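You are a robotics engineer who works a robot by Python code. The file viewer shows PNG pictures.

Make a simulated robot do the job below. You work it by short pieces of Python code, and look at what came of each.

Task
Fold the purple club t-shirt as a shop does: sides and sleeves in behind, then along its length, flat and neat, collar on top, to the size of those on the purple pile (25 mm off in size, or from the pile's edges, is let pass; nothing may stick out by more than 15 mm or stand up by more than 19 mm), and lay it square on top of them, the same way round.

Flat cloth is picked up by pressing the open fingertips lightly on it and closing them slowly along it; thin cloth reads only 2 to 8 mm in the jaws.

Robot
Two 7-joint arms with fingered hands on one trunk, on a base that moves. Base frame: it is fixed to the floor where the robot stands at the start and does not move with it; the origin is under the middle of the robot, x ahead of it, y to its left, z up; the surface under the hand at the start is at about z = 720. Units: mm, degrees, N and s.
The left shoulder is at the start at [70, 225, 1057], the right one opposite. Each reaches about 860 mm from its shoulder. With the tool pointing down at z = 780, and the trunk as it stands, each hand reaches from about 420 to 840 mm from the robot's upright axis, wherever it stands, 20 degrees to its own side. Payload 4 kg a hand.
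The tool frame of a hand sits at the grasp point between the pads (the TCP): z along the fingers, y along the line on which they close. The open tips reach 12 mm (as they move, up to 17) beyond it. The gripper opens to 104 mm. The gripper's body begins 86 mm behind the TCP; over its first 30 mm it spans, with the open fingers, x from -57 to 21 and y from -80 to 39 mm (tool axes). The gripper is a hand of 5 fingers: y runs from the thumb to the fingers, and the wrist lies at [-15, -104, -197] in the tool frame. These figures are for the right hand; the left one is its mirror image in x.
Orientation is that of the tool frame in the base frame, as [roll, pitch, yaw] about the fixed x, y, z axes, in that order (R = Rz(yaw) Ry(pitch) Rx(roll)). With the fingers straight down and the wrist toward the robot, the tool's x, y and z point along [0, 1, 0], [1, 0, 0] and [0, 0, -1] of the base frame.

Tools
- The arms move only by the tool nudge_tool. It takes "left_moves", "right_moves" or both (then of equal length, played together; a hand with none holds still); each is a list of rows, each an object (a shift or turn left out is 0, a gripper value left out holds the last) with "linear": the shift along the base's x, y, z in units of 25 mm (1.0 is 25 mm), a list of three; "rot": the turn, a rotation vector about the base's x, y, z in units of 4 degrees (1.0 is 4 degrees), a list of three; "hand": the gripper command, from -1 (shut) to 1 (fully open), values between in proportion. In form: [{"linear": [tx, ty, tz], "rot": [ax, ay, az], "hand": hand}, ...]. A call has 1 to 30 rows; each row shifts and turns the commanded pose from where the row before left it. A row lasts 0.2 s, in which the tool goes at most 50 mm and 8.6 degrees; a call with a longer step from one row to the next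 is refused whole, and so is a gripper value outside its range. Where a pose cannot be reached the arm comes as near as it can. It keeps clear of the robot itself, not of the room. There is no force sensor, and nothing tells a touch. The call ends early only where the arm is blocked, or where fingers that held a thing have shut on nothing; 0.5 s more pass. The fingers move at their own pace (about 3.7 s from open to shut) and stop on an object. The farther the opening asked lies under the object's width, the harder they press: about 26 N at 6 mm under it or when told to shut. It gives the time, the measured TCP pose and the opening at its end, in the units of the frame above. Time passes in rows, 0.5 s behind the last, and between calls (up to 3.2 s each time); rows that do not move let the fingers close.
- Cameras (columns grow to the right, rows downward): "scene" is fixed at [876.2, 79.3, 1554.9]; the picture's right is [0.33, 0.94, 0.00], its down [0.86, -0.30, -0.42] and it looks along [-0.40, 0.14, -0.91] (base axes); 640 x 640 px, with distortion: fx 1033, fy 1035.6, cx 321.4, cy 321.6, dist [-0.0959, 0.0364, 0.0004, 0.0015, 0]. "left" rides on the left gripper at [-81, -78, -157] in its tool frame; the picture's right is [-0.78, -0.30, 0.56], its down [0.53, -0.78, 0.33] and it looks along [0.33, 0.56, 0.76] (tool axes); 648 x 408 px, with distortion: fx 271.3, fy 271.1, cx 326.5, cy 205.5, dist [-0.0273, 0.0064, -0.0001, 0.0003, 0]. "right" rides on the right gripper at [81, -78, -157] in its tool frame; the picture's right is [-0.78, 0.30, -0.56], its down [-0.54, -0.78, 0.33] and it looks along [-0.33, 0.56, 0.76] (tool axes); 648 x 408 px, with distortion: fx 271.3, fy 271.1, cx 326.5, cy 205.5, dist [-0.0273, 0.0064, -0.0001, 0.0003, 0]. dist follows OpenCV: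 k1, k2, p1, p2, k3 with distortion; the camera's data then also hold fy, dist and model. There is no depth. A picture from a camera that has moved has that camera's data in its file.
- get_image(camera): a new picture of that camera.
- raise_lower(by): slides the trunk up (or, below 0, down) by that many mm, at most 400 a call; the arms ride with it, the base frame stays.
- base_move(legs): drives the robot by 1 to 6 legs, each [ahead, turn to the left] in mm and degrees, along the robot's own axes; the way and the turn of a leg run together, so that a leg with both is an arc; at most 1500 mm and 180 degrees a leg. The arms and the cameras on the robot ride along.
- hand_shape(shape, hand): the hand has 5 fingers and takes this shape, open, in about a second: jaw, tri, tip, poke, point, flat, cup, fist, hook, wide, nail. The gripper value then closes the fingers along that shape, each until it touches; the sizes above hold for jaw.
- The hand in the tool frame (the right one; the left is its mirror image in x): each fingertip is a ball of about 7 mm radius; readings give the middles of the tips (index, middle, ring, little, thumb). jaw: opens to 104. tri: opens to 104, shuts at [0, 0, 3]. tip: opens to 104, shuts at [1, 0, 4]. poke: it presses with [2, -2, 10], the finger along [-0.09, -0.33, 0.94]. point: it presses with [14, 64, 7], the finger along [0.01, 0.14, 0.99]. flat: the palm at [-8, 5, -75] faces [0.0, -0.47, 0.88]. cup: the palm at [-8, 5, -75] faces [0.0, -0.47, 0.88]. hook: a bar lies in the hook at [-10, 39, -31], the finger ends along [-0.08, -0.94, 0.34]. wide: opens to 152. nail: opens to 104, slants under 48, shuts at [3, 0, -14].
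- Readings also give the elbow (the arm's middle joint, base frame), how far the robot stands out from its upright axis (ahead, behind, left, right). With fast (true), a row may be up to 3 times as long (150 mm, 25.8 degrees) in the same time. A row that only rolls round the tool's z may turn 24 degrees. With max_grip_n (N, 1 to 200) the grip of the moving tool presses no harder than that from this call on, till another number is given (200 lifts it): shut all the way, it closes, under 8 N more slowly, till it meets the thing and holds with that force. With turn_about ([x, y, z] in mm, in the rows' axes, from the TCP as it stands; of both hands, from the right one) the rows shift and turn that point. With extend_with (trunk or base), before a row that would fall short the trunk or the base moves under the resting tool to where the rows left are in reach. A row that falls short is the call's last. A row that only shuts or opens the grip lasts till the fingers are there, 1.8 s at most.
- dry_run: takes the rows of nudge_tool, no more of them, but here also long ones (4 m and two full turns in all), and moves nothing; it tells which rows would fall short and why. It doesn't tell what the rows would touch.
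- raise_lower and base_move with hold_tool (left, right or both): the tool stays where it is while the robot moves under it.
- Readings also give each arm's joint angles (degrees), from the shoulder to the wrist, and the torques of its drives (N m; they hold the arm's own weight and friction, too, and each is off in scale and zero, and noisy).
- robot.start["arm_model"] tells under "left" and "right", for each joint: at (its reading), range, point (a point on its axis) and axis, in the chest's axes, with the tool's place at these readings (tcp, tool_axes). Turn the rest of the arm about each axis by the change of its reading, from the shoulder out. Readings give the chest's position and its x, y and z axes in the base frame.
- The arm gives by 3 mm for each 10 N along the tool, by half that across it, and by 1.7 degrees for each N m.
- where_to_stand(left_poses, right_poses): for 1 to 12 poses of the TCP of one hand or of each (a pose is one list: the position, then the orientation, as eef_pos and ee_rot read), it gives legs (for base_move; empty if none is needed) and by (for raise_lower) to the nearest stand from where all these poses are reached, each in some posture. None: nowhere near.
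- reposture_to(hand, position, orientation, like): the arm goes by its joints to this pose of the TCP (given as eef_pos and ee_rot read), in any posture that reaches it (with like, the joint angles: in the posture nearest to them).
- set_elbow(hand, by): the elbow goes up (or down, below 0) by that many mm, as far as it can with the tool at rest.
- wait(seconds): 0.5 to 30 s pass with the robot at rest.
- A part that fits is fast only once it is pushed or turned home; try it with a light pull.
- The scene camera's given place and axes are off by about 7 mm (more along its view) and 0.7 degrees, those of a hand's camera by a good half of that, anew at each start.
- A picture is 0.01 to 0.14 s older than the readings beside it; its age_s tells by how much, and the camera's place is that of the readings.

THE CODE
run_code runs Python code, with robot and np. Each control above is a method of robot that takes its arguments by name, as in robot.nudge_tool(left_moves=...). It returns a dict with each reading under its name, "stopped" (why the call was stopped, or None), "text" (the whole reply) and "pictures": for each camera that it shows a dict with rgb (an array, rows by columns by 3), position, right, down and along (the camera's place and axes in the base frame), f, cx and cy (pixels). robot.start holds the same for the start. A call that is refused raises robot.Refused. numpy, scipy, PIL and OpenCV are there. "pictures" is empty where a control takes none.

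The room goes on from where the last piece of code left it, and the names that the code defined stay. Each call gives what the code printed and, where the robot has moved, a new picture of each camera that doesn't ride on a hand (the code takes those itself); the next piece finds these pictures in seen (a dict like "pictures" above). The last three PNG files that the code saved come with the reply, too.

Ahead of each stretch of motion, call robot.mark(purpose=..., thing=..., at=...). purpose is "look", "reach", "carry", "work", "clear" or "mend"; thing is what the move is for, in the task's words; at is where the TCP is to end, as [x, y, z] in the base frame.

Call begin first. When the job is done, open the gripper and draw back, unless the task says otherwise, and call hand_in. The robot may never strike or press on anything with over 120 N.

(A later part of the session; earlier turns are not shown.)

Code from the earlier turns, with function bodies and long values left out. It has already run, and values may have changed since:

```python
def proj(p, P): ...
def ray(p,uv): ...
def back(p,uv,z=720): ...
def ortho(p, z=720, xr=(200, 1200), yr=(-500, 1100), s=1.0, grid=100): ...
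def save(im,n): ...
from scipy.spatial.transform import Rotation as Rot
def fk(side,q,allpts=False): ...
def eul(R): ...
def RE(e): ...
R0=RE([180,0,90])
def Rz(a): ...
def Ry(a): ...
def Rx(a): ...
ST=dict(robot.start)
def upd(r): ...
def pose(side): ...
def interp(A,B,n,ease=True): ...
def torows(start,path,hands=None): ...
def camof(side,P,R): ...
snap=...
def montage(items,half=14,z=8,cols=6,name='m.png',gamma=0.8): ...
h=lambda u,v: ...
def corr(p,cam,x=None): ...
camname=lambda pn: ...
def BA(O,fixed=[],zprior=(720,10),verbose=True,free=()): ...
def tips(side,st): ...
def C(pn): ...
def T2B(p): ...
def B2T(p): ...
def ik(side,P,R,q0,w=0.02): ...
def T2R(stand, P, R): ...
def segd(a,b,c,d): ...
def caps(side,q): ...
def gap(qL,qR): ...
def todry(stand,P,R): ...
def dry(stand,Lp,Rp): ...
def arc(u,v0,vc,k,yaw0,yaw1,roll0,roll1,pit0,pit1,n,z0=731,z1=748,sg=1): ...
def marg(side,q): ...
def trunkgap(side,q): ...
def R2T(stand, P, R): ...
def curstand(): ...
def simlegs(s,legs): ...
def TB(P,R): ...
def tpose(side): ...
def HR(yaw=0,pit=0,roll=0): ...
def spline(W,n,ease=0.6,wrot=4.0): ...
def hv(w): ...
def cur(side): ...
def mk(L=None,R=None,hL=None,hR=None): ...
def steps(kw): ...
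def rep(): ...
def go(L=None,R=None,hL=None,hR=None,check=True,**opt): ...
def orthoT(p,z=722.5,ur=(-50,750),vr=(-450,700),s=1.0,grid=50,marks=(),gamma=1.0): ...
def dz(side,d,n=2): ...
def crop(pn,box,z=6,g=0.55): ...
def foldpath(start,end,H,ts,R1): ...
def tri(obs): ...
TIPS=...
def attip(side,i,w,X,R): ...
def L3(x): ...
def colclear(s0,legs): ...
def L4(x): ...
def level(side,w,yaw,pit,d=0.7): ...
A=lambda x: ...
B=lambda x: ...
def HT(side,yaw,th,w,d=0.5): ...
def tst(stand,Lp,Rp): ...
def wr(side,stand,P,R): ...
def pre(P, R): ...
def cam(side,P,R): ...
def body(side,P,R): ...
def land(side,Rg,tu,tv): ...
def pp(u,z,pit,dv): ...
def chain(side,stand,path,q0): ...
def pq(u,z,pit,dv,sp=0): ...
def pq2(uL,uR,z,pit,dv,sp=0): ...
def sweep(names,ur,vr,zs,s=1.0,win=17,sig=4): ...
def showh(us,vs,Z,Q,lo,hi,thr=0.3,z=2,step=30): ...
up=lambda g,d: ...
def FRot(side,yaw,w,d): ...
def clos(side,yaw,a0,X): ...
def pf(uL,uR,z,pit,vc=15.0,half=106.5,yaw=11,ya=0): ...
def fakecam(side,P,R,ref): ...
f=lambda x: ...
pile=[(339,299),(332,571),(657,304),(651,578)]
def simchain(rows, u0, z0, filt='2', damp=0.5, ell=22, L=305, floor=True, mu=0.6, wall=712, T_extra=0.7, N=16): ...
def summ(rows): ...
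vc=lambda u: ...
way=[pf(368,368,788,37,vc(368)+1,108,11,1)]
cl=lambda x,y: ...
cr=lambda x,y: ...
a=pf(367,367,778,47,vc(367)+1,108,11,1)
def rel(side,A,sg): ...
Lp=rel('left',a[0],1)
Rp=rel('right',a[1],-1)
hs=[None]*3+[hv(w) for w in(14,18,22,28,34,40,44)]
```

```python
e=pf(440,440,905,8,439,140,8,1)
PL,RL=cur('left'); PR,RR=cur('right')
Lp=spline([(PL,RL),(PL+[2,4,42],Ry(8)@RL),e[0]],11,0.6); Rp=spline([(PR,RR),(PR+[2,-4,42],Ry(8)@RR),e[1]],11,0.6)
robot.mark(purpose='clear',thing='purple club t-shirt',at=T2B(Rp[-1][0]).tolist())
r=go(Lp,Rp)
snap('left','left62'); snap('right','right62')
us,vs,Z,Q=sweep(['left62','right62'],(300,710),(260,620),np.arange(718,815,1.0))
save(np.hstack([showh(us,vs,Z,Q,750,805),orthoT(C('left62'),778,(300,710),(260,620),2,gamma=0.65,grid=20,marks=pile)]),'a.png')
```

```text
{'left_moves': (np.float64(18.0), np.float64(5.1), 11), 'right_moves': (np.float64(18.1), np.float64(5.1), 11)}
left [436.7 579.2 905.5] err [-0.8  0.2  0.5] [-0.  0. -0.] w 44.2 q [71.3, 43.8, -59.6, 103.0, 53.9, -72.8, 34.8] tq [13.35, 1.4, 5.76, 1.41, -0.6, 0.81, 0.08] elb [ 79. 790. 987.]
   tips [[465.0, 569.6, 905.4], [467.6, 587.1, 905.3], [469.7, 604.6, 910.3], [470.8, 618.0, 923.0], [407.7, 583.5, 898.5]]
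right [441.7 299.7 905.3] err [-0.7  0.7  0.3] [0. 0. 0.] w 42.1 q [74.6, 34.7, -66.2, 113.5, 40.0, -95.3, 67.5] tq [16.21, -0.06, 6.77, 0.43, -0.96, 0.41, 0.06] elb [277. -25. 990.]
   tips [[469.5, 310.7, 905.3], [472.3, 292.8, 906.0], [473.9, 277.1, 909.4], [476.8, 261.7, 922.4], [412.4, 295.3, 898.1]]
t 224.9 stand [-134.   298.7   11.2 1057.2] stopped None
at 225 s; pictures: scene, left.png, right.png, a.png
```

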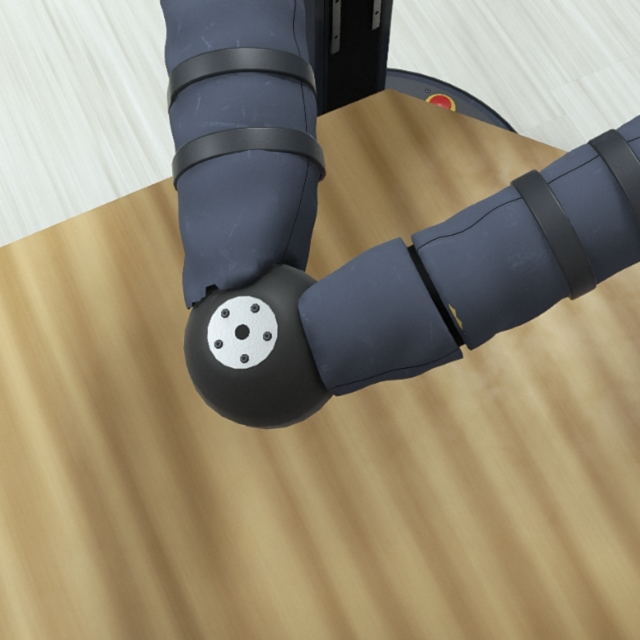

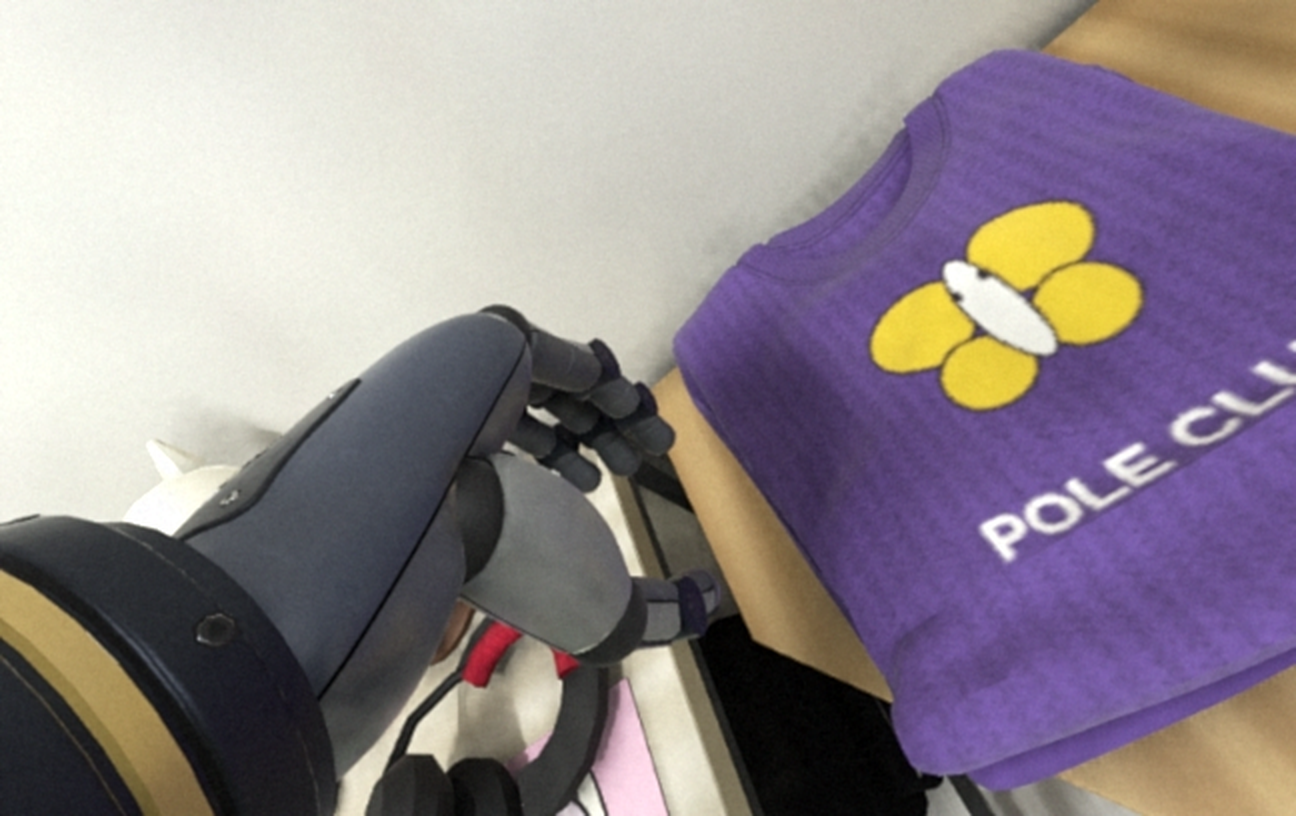

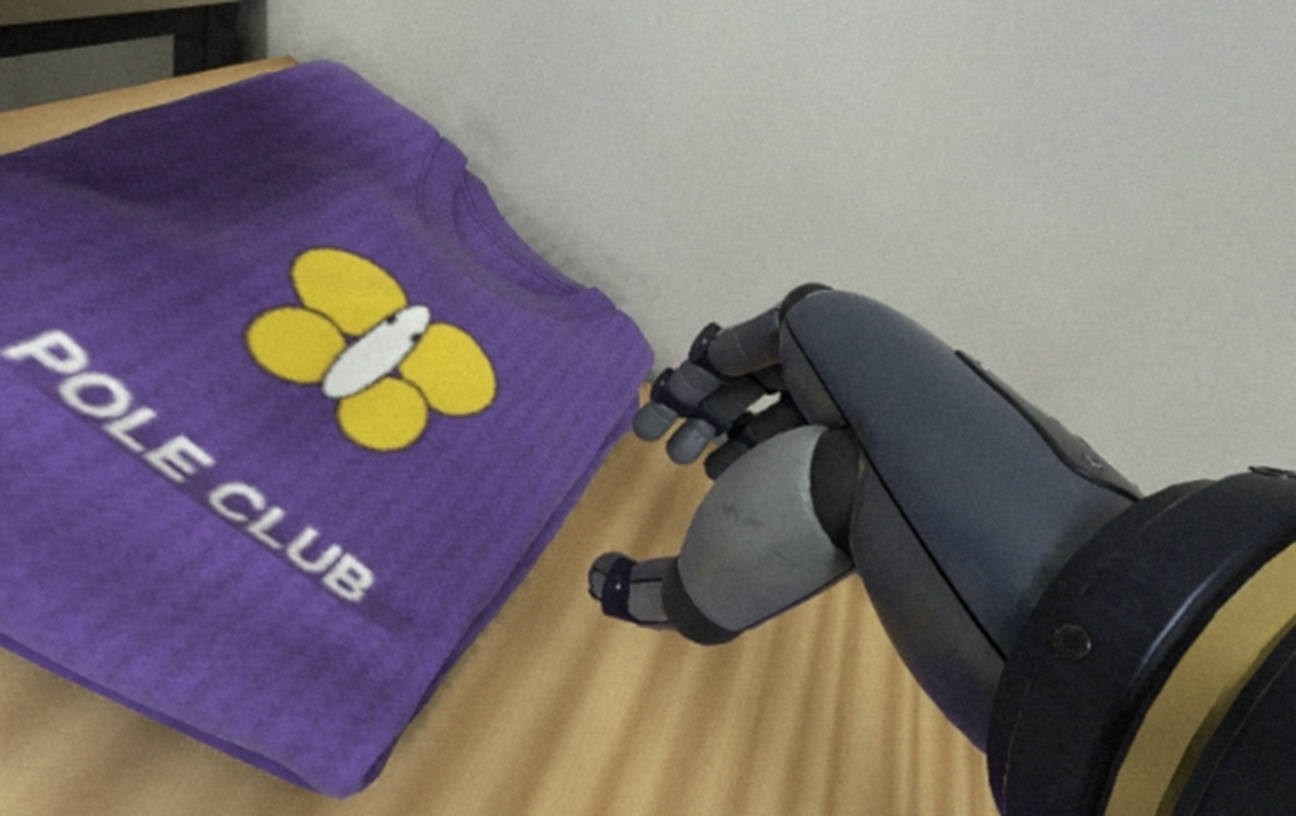

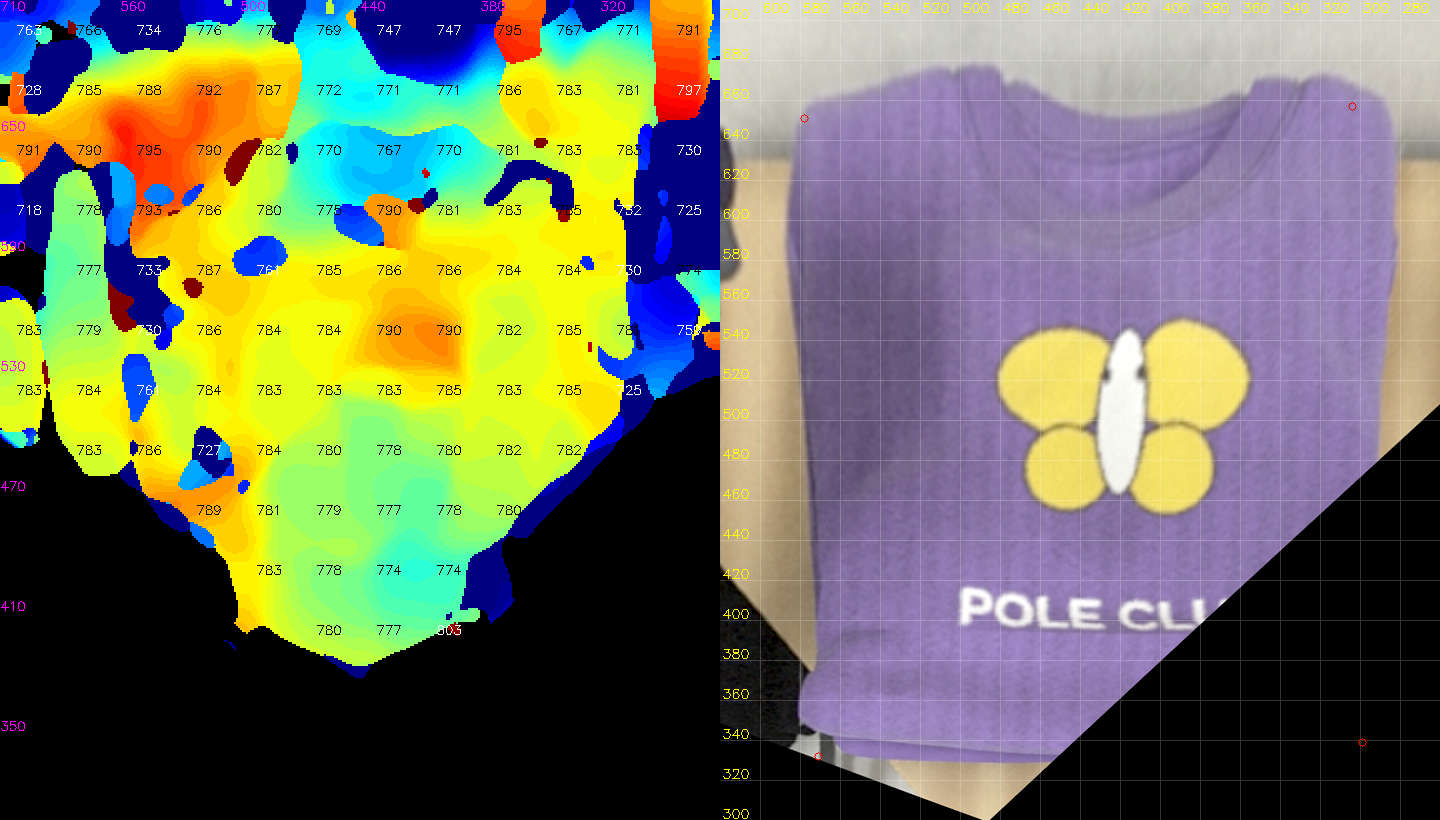

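```python
us,vs,Z1,Q1=sweep(['left58','right58'],(430,570),(330,560),np.arange(735,775,0.5),sig=6)
print('pile mid',np.percentile(Z1[Q1>0.7],[10,50,90]),(Q1>0.7).mean())
us2,vs2,Z2,Q2=sweep(['left57','right57'],(520,590),(380,520),np.arange(735,775,0.5),sig=6); print('pile far',np.percentile(Z2[Q2>0.5],[10,50,90]),(Q2>0.5).mean())
save(np.hstack([orthoT(C('left62'),780,(300,710),(260,620),2,gamma=0.65,grid=20,marks=pile),orthoT(C('right62'),780,(300,710),(260,620),2,gamma=0.65,grid=20,marks=pile)]),'a.png')
save(np.hstack([crop('left61',(320,120,470,320),5,0.5),crop('right61',(200,130,350,330),5,0.5)]),'b.png')
print('tipL',tri([('left62',h(753,246)),('right62',h(467,160)),('left61',h(793,294)),('right61',h(444,222))]))
print('tipR',tri([('left62',h(904,121)),('right62',h(594,287)),('left61',h(915,187)),('right61',h(547,327))]))
print('shL',tri([('left62',h(674,342)),('right62',h(330,60)),('left61',h(713,373))]))
print('shR',tri([('left62',h(1000,49)),('right62',h(654,355)),('right61',h(609,395))]))
print('foldL',tri([('left62',h(922,768)),('left61',h(735,518))]),tri([('left62',h(893,712)),('left61',h(697,470))]))
print('foldR',tri([('right62',h(345,798)),('right61',h(570,533))]),tri([('right62',h(375,765)),('right61',h(617,457))]))
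```

```text
pile mid [742. 754. 772.] 0.21220496894409938
Traceback (most recent call last):
  File "code126", line 3, in <module>
    us2,vs2,Z2,Q2=sweep(['left57','right57'],(520,590),(380,520),np.arange(735,775,0.5),sig=6); print('pile far',np.percentile(Z2[Q2>0.5],[10,50,90]),(Q2>0.5).mean())
                                                                                                                 ~~~~~~~~~~~~~^^^^^^^^^^^^^^^^^^^^^^^
IndexError: index -1 is out of bounds for axis 0 with size 0
at 225 s; pictures: none, as the robot has not moved
```

```python
print('pile body',tri([('left58',h(1113,553)),('right58',h(200,548))]),tri([('left58',h(1163,650)),('right58',h(45,582))]),tri([('left58',h(1255,590)),('right58',h(150,643))]))
save(np.hstack([orthoT(C('left62'),780,(300,710),(260,620),2,gamma=0.65,grid=20,marks=pile),orthoT(C('right62'),780,(300,710),(260,620),2,gamma=0.65,grid=20,marks=pile)]),'a.png')
save(np.hstack([crop('left61',(320,120,470,320),5,0.5),crop('right61',(200,130,350,330),5,0.5)]),'b.png')
print('tipL',tri([('left62',h(753,246)),('right62',h(467,160)),('left61',h(793,294)),('right61',h(444,222))]))
print('tipR',tri([('left62',h(904,121)),('right62',h(594,287)),('left61',h(915,187)),('right61',h(547,327))]))
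print('shL',tri([('left62',h(674,342)),('right62',h(330,60)),('left61',h(713,373))]))
print('shR',tri([('left62',h(1000,49)),('right62',h(654,355)),('right61',h(609,395))]))
print('foldL',tri([('left62',h(922,768)),('left61',h(735,518))]),tri([('left62',h(893,712)),('left61',h(697,470))]))
print('foldR',tri([('right62',h(345,798)),('right61',h(570,533))]),tri([('right62',h(375,765)),('right61',h(617,457))]))
print('fly',tri([('left62',h(958,297)),('right62',h(392,319)),('left61',h(905,236)),('right61',h(452,260))]),tri([('left62',h(1052,352)),('right62',h(325,394)),('left61',h(968,217)),('right61',h(409,266))]))
```

```text
pile body (array([542.4, 438.6, 750. ]), [0.3, 0.3]) (array([494. , 456.7, 757.5]), [1.1, 1.1]) (array([500.2, 420.3, 750.6]), [0.5, 0.5])
tipL (array([665.2, 483.7, 787. ]), [1.9, 1.1, 0.7, 0.4])
tipR (array([659.2, 359. , 784.4]), [1.5, 1.9, 0.9, 3.7])
shL (array([641.6, 576.7, 787.3]), [1.8, 1.0, 1.1])
shR (array([659.7, 284.7, 776.6]), [0.6, 2.5, 2.8])
foldL (array([350.3, 576.5, 774.3]), [1.8, 1.8]) (array([368.8, 575.1, 790.9]), [2.1, 2.1])
foldR (array([337.5, 301.7, 773.1]), [0.2, 0.2]) (array([348.8, 305.2, 799.2]), [0.3, 0.3])
fly (array([519.1, 427.2, 783.8]), [1.6, 0.8, 2.9, 4.6]) (array([462.8, 421.2, 777.4]), [1.2, 0.9, 3.1, 2.8])
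at 225 s; pictures: a.png, b.png
```

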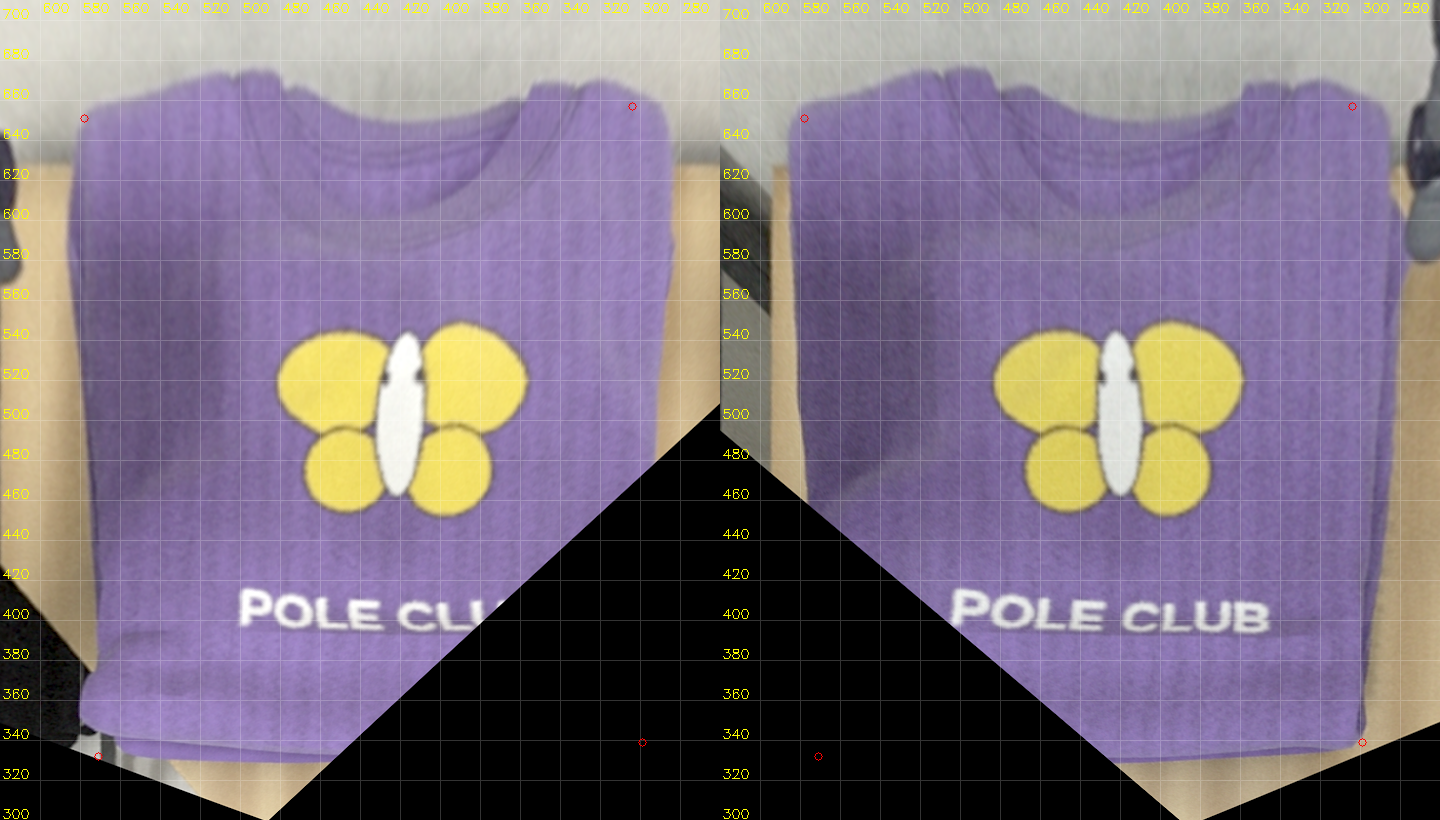

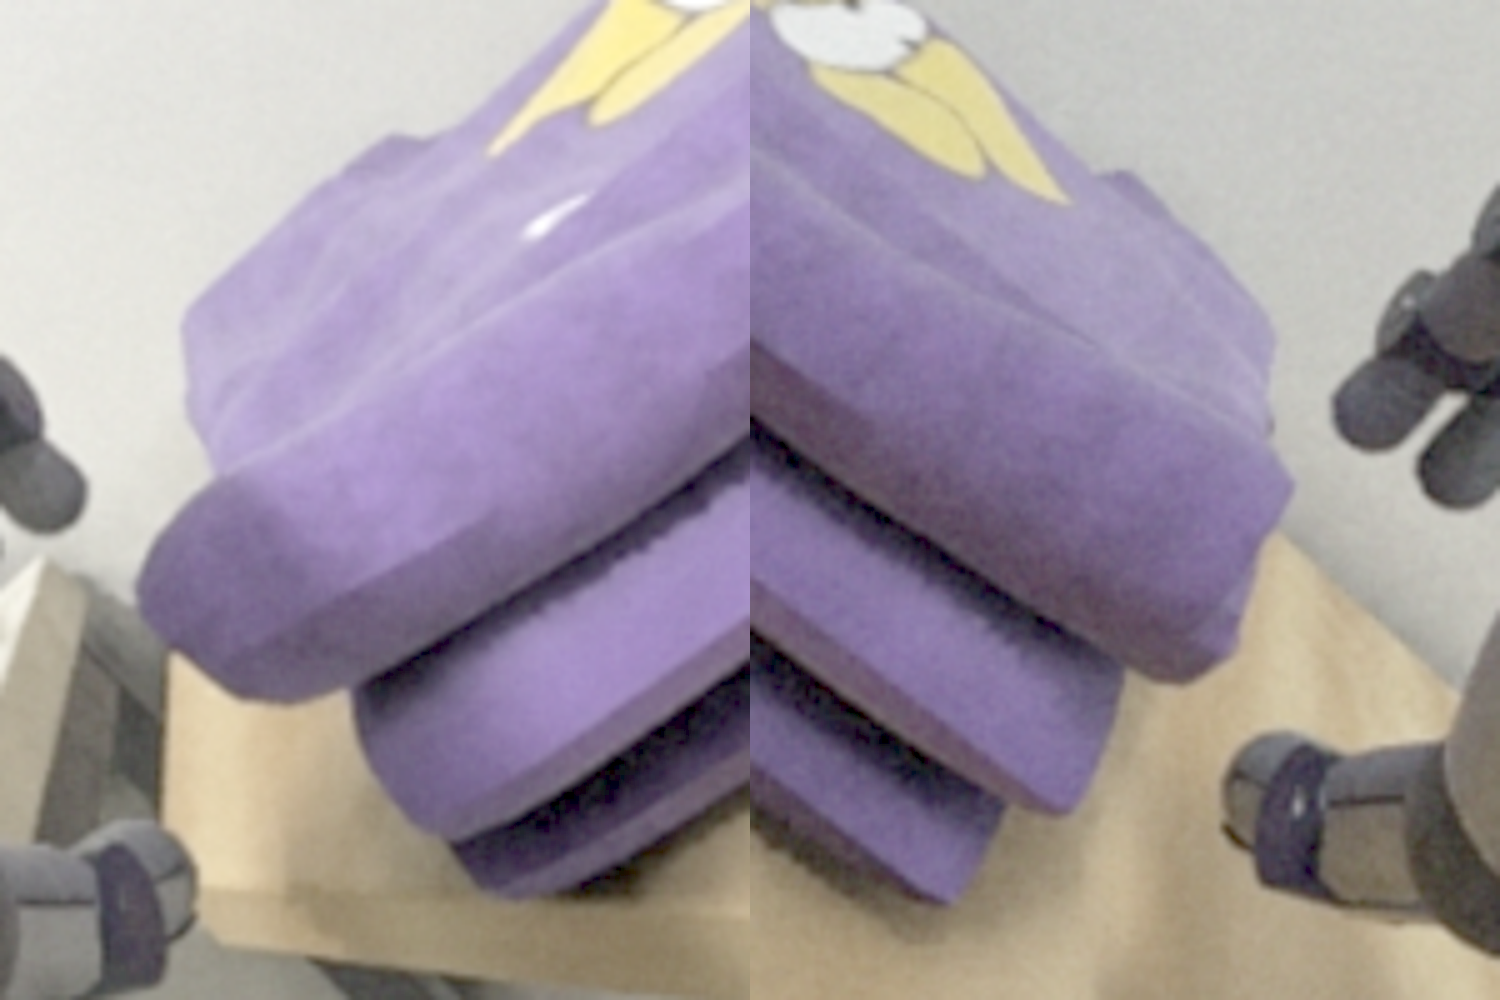

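```python
eL=(np.array([520,668,885.]),HR(0,5,0)); eR=(np.array([520,200,860.]),HR(0,5,0))
Lp=spline([cur('left'),eL],8,0.7); Rp=spline([cur('right'),eR],8,0.7)
robot.mark(purpose='reach',thing='purple club t-shirt (its sides)',at=T2B([560,250,765]).tolist())
r=go(Lp,Rp,hv(60),hv(60))
snap('left','left63'); snap('right','right63')
print(B2T(C('left63')['position']).round(),B2T(C('right63')['position']).round())
save(np.hstack([orthoT(C('left63'),775,(320,700),(500,640),3,gamma=0.55,grid=10,marks=pile),orthoT(C('right63'),775,(320,700),(240,380),3,gamma=0.55,grid=10,marks=pile)]),'a.png')
```

```text
{'left_moves': (np.float64(21.1), np.float64(1.3), 8), 'right_moves': (np.float64(22.9), np.float64(1.6), 8)}
left [519.6 668.3 885.7] err [-0.4  0.3  0.7] [-0.  -0.2 -0.1] w 59.4 q [74.7, 37.7, -60.3, 74.5, 57.9, -65.9, 20.9] tq [15.76, 1.56, 5.05, 2.22, -0.38, 0.84, 0.09] elb [108. 768. 995.]
   tips [[556.8, 661.5, 885.7], [557.5, 679.4, 884.7], [557.3, 696.2, 889.5], [558.6, 709.8, 901.8], [482.2, 668.7, 879.9]]
right [519.3 199.8 860.6] err [-0.7 -0.2  0.6] [-0.2 -0.1  0.4] w 59.5 q [69.9, 44.8, -64.6, 102.2, 40.8, -83.5, 61.4] tq [16.67, 1.49, 6.92, 1.54, -0.78, 0.42, 0.02] elb [248. -79. 980.]
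   tips [[556.6, 205.5, 859.6], [556.8, 188.8, 859.7], [556.1, 171.7, 863.6], [557.8, 156.6, 875.9], [481.0, 199.9, 854.9]]
t 227.4 stand [-134.   298.7   11.2 1056.8] stopped None
[ 427.  589. 1036.] [ 423.  277. 1009.]
at 227 s; pictures: scene, left.png, right.png, a.png
```

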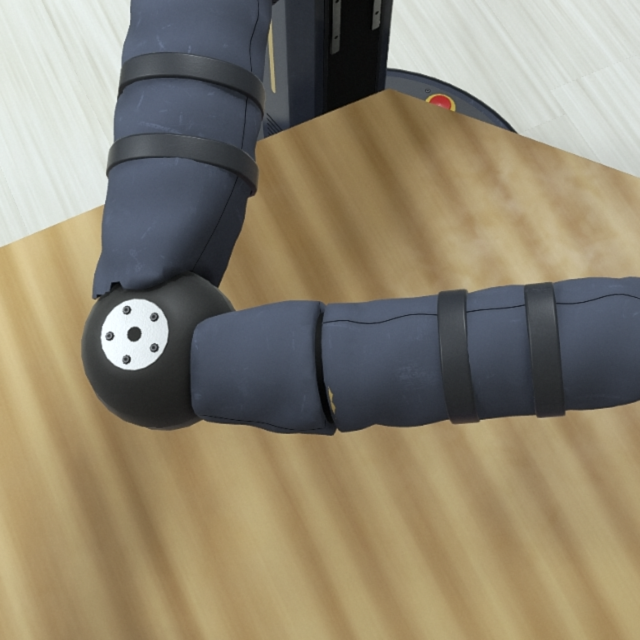

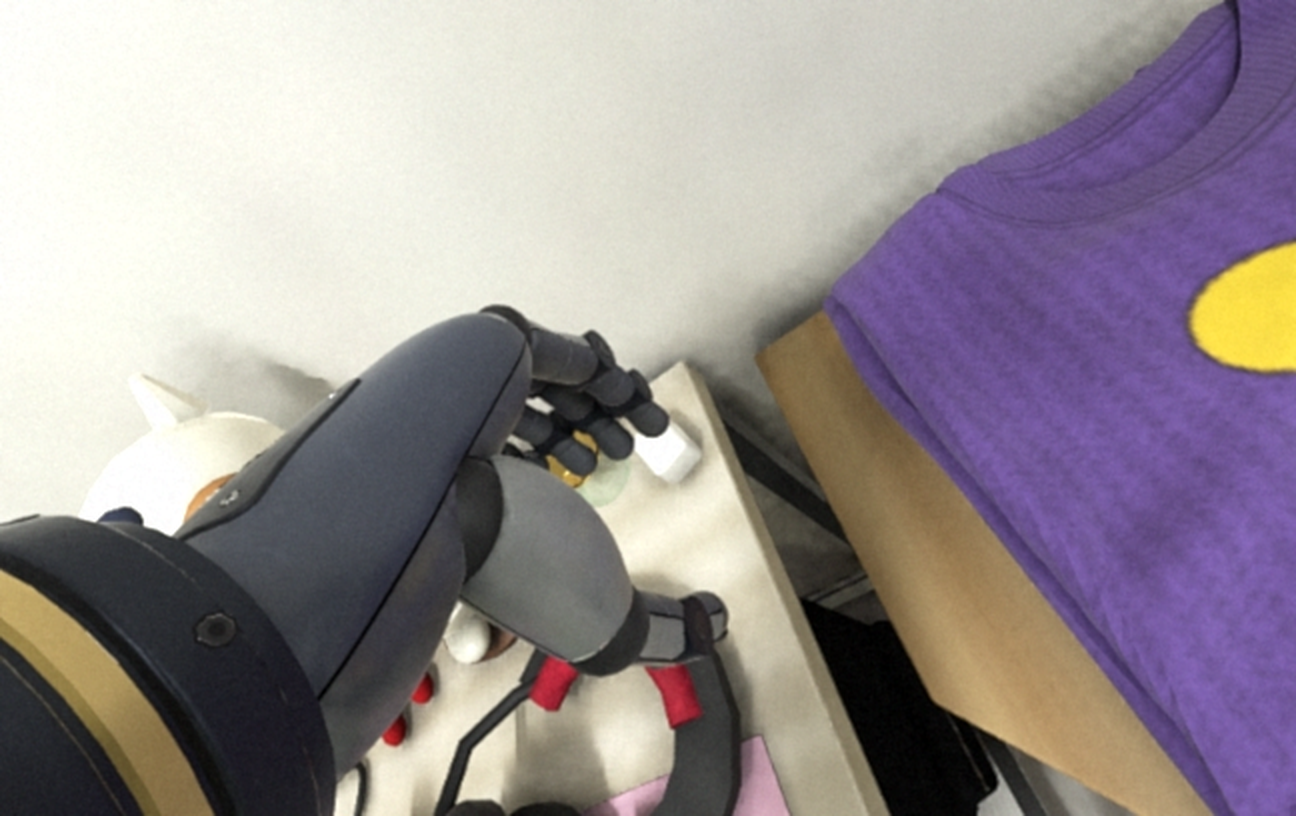

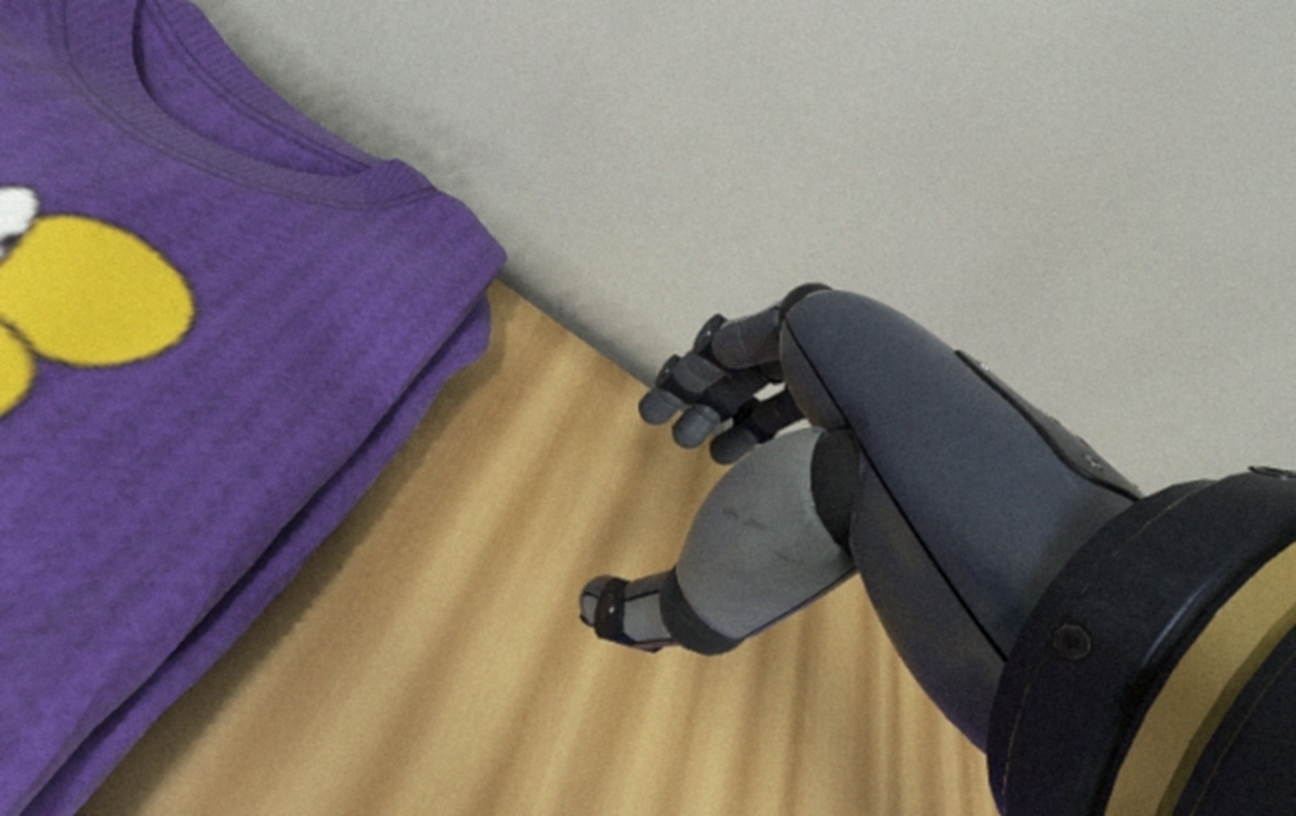

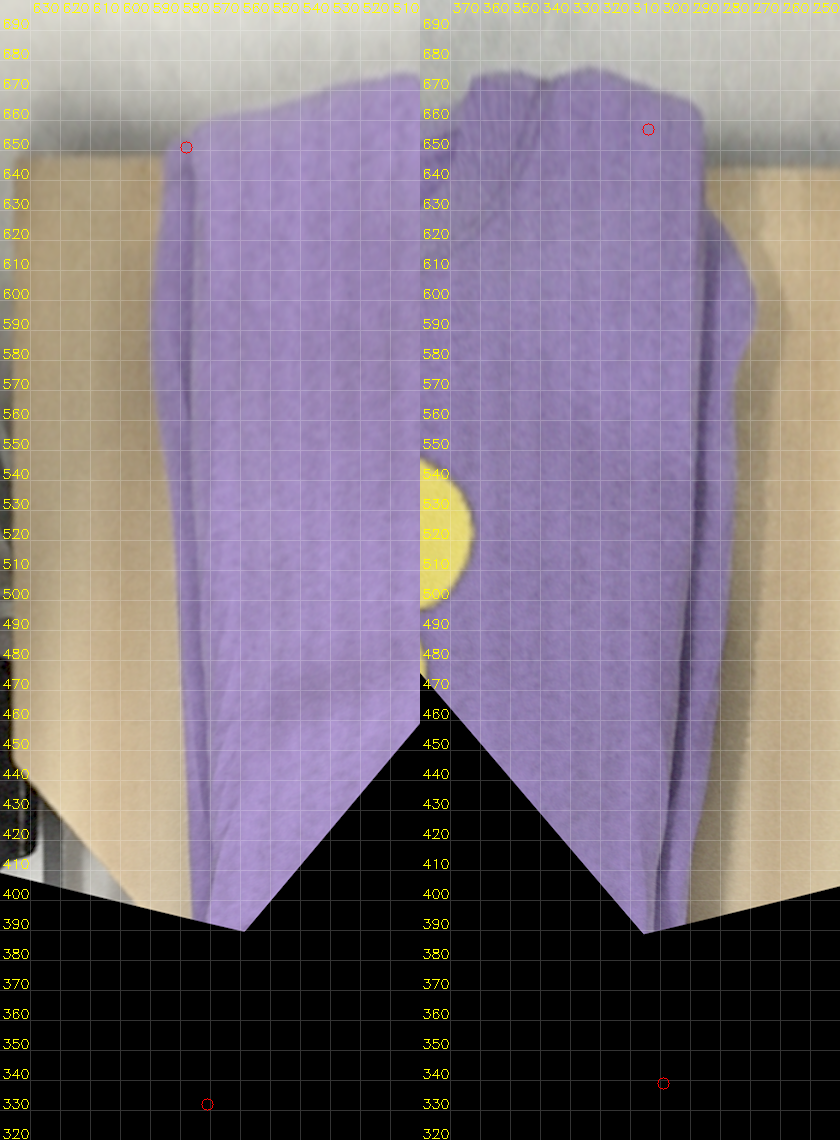

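```python
robot.mark(purpose='mend',thing='purple club t-shirt (right edge of the lower half)',at=T2B([560,200,840]).tolist())
r=upd(robot.hand_shape(shape='flat',hand='right')); rep(); print(ST['right_fingertips'])
FT={'right':np.array(ST['right_fingertips'])}
snap('right','right64')
print('bulge',tri([('right63',h(489,338)),('left62',h(1103,65))]))
save(np.hstack([crop('right63',(100,100,280,330),5,0.5),crop('left63',(390,120,570,350),5,0.5)]),'a.png')
```

```text
left [519.6 668.4 885.7] err [-0.4  0.4  0.7] [-0.  -0.2 -0.1] w 59.4 q [74.7, 37.7, -60.3, 74.5, 57.9, -65.9, 20.9] tq [15.66, 1.58, 5.32, 2.14, -0.39, 0.88, 0.1] elb [108. 768. 995.]
   tips [[556.7, 661.6, 885.7], [557.4, 679.5, 884.7], [557.2, 696.3, 889.5], [558.6, 709.9, 901.8], [482.1, 668.8, 879.9]]
right [519.  200.4 860.8] err [-1.   0.4  0.8] [-0.1 -0.1  0.4] w 96.0 q [70.0, 44.8, -64.6, 102.2, 40.8, -83.5, 61.5] tq [16.1, 1.16, 6.81, 1.33, -0.87, 0.41, 0.06] elb [248. -79. 980.]
   tips [[608.6, 211.1, 889.6], [621.3, 191.2, 886.8], [613.6, 168.6, 890.8], [589.2, 147.1, 900.3], [568.3, 246.8, 911.6]]
t 228.3 stand [-134.   298.7   11.2 1056.8] stopped None
[[10.1, 91.9, -20.7], [-9.8, 104.1, -16.8], [-32.4, 96.7, -21.4], [-53.8, 73.1, -33.0], [46.0, 53.9, -46.3]]
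bulge (array([605.6, 268.6, 766.2]), [6.1, 6.1])
at 228 s; pictures: scene, right.png, a.png
```

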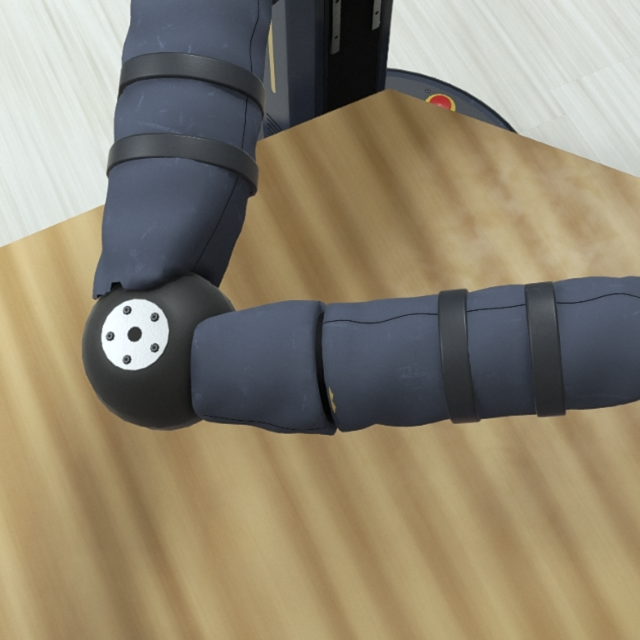

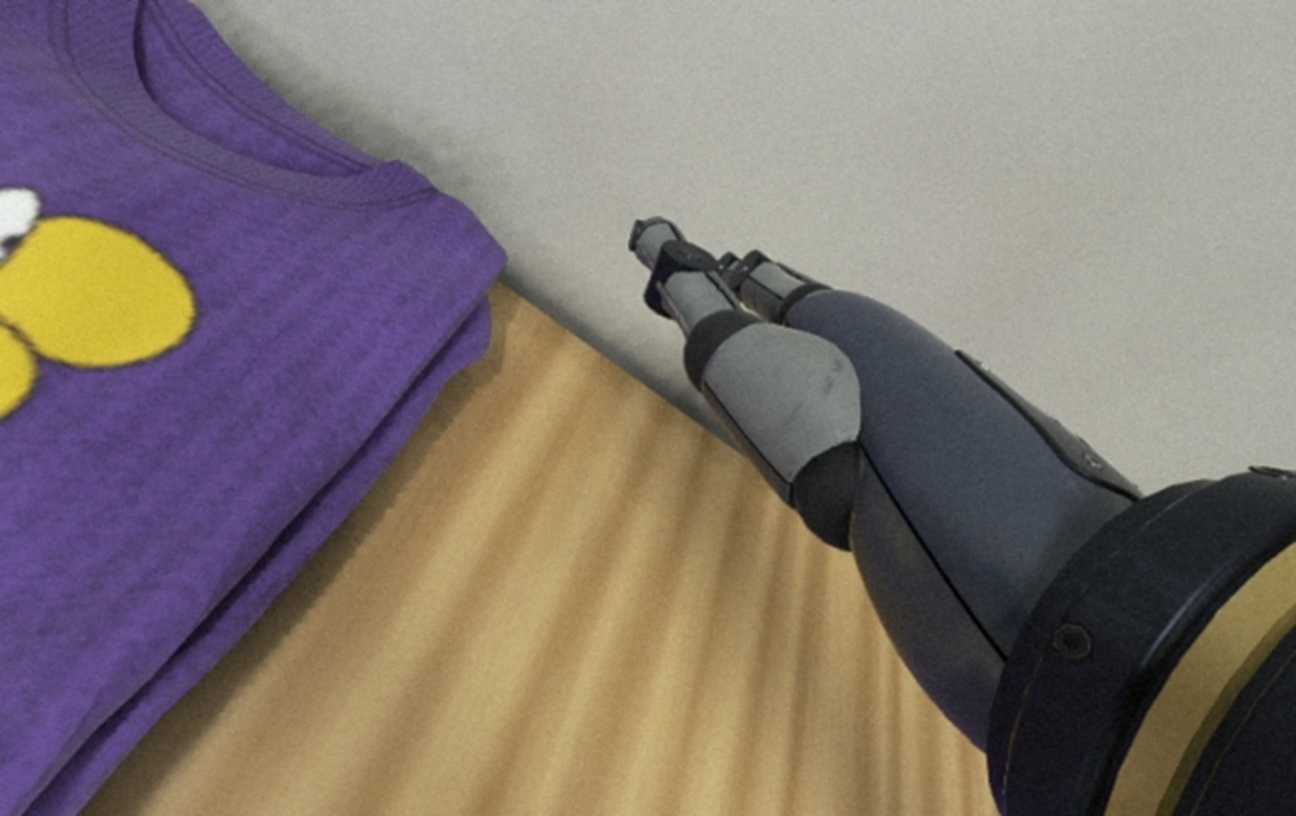

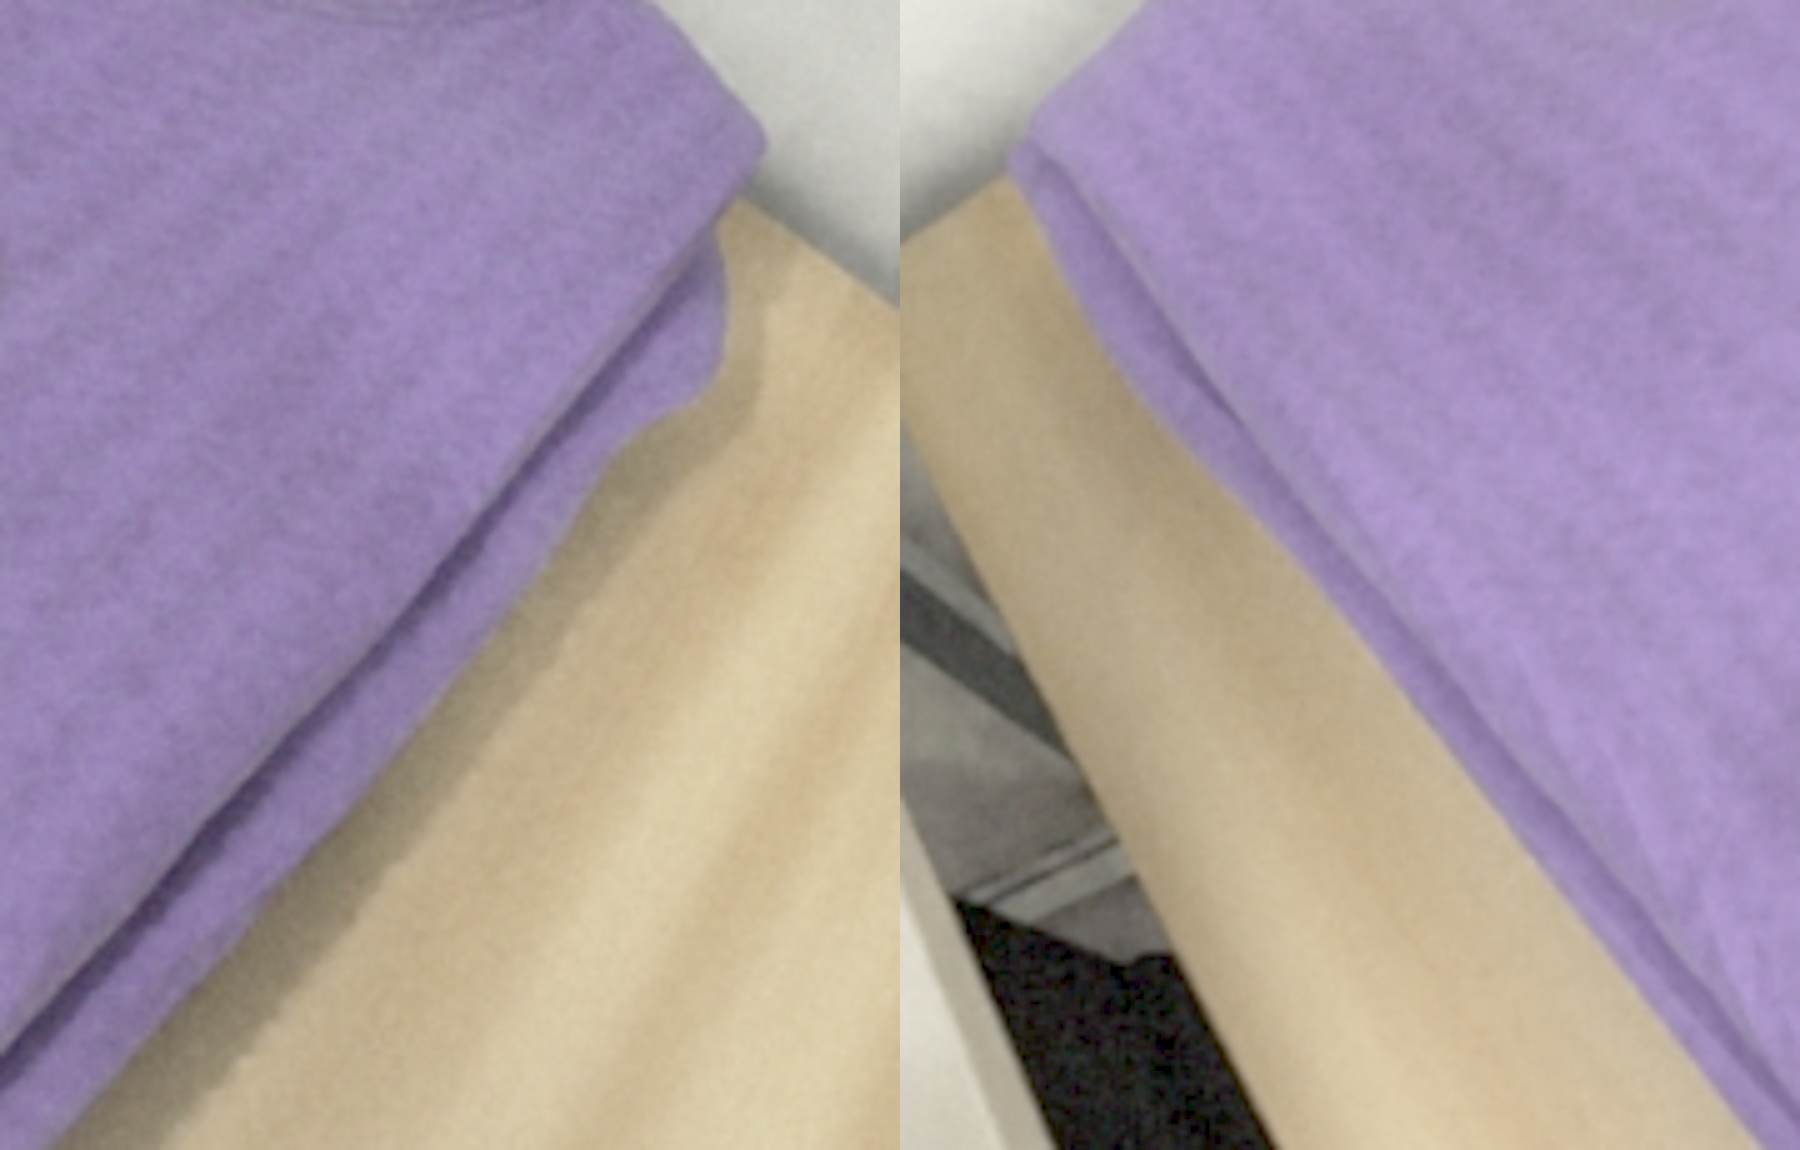

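```python
FT['left']=FT['right']*[-1,1,1]
def flat(side,X,yaw,down,roll=0,i=1):
    # X: middle fingertip; yaw: way the fingers point; down: their slope; roll about the fingers
    f=np.array([0,0.883,0.469]); R=Rz(yaw)@Ry(-(28-down))@R0@Rot.from_rotvec(np.radians(roll)*f).as_matrix()
    return (np.array(X,float)-R@FT[side][i],R)
g=flat('right',[580,238,766],74,20); print(g[0].round(),(g[0]+FT['right']@g[1].T).round(1).tolist(),wr('right',curstand(),*g))
Rp=spline([cur('right'),flat('right',[600,200,820],42,22),g],14,0.6)
print([round(float((b[0]+FT['right']@b[1].T)[:,0].max())) for b in Rp],[(b[0]+FT['right'][4]@b[1].T).round().tolist() for b in Rp[::3]])
robot.mark(purpose='mend',thing='purple club t-shirt (right edge of the lower half)',at=T2B(g[0]).tolist())
r=go(None,Rp)
snap('right','right65'); snap('scene','scene38',False)
save(crop('right65',(60,0,400,260),4,0.55),'a.png')
```

```text
[543. 144. 735.] [[557.4, 231.4, 768.2], [580.0, 238.0, 766.0], [599.5, 224.1, 769.5], [613.2, 194.2, 777.7], [511.5, 201.6, 788.2]] (np.float64(567.0), array([ 588., -406., -141.]))
[622, 622, 621, 619, 617, 616, 612, 608, 606, 607, 610, 611, 612, 613] [[567.0, 242.0, 907.0], [552.0, 223.0, 885.0], [529.0, 206.0, 852.0], [512.0, 205.0, 818.0], [511.0, 202.0, 793.0]]
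{'right_moves': (np.float64(14.5), np.float64(7.1), 14)}
left [519.5 668.4 885.7] err [-0.5  0.4  0.7] [-0.  -0.2 -0.1] w 59.4 q [74.7, 37.7, -60.3, 74.5, 57.9, -65.8, 20.9] tq [15.99, 0.87, 5.15, 1.85, -0.36, 0.88, 0.05] elb [108. 768. 995.]
   tips [[556.6, 661.6, 885.7], [557.3, 679.5, 884.7], [557.1, 696.3, 889.5], [558.5, 709.9, 901.8], [482.0, 668.8, 879.9]]
right [541.7 144.8 736.4] err [-1.2  0.9  1.5] [ 0.   0.1 -0. ] w 0.0 q [59.5, 45.9, -59.9, 62.4, 107.5, -61.0, -62.6] tq [17.58, 5.08, 6.29, 2.51, 0.6, 0.56, 0.08] elb [228. -89. 943.]
   tips [[555.1, 236.8, 773.1], [579.2, 239.1, 767.5], [599.5, 225.5, 773.6], [614.4, 197.6, 783.6], [516.0, 202.8, 789.8]]
t 231.7 stand [-134.   298.7   11.2 1057.3] stopped None
at 232 s; pictures: scene, right.png, a.png
```

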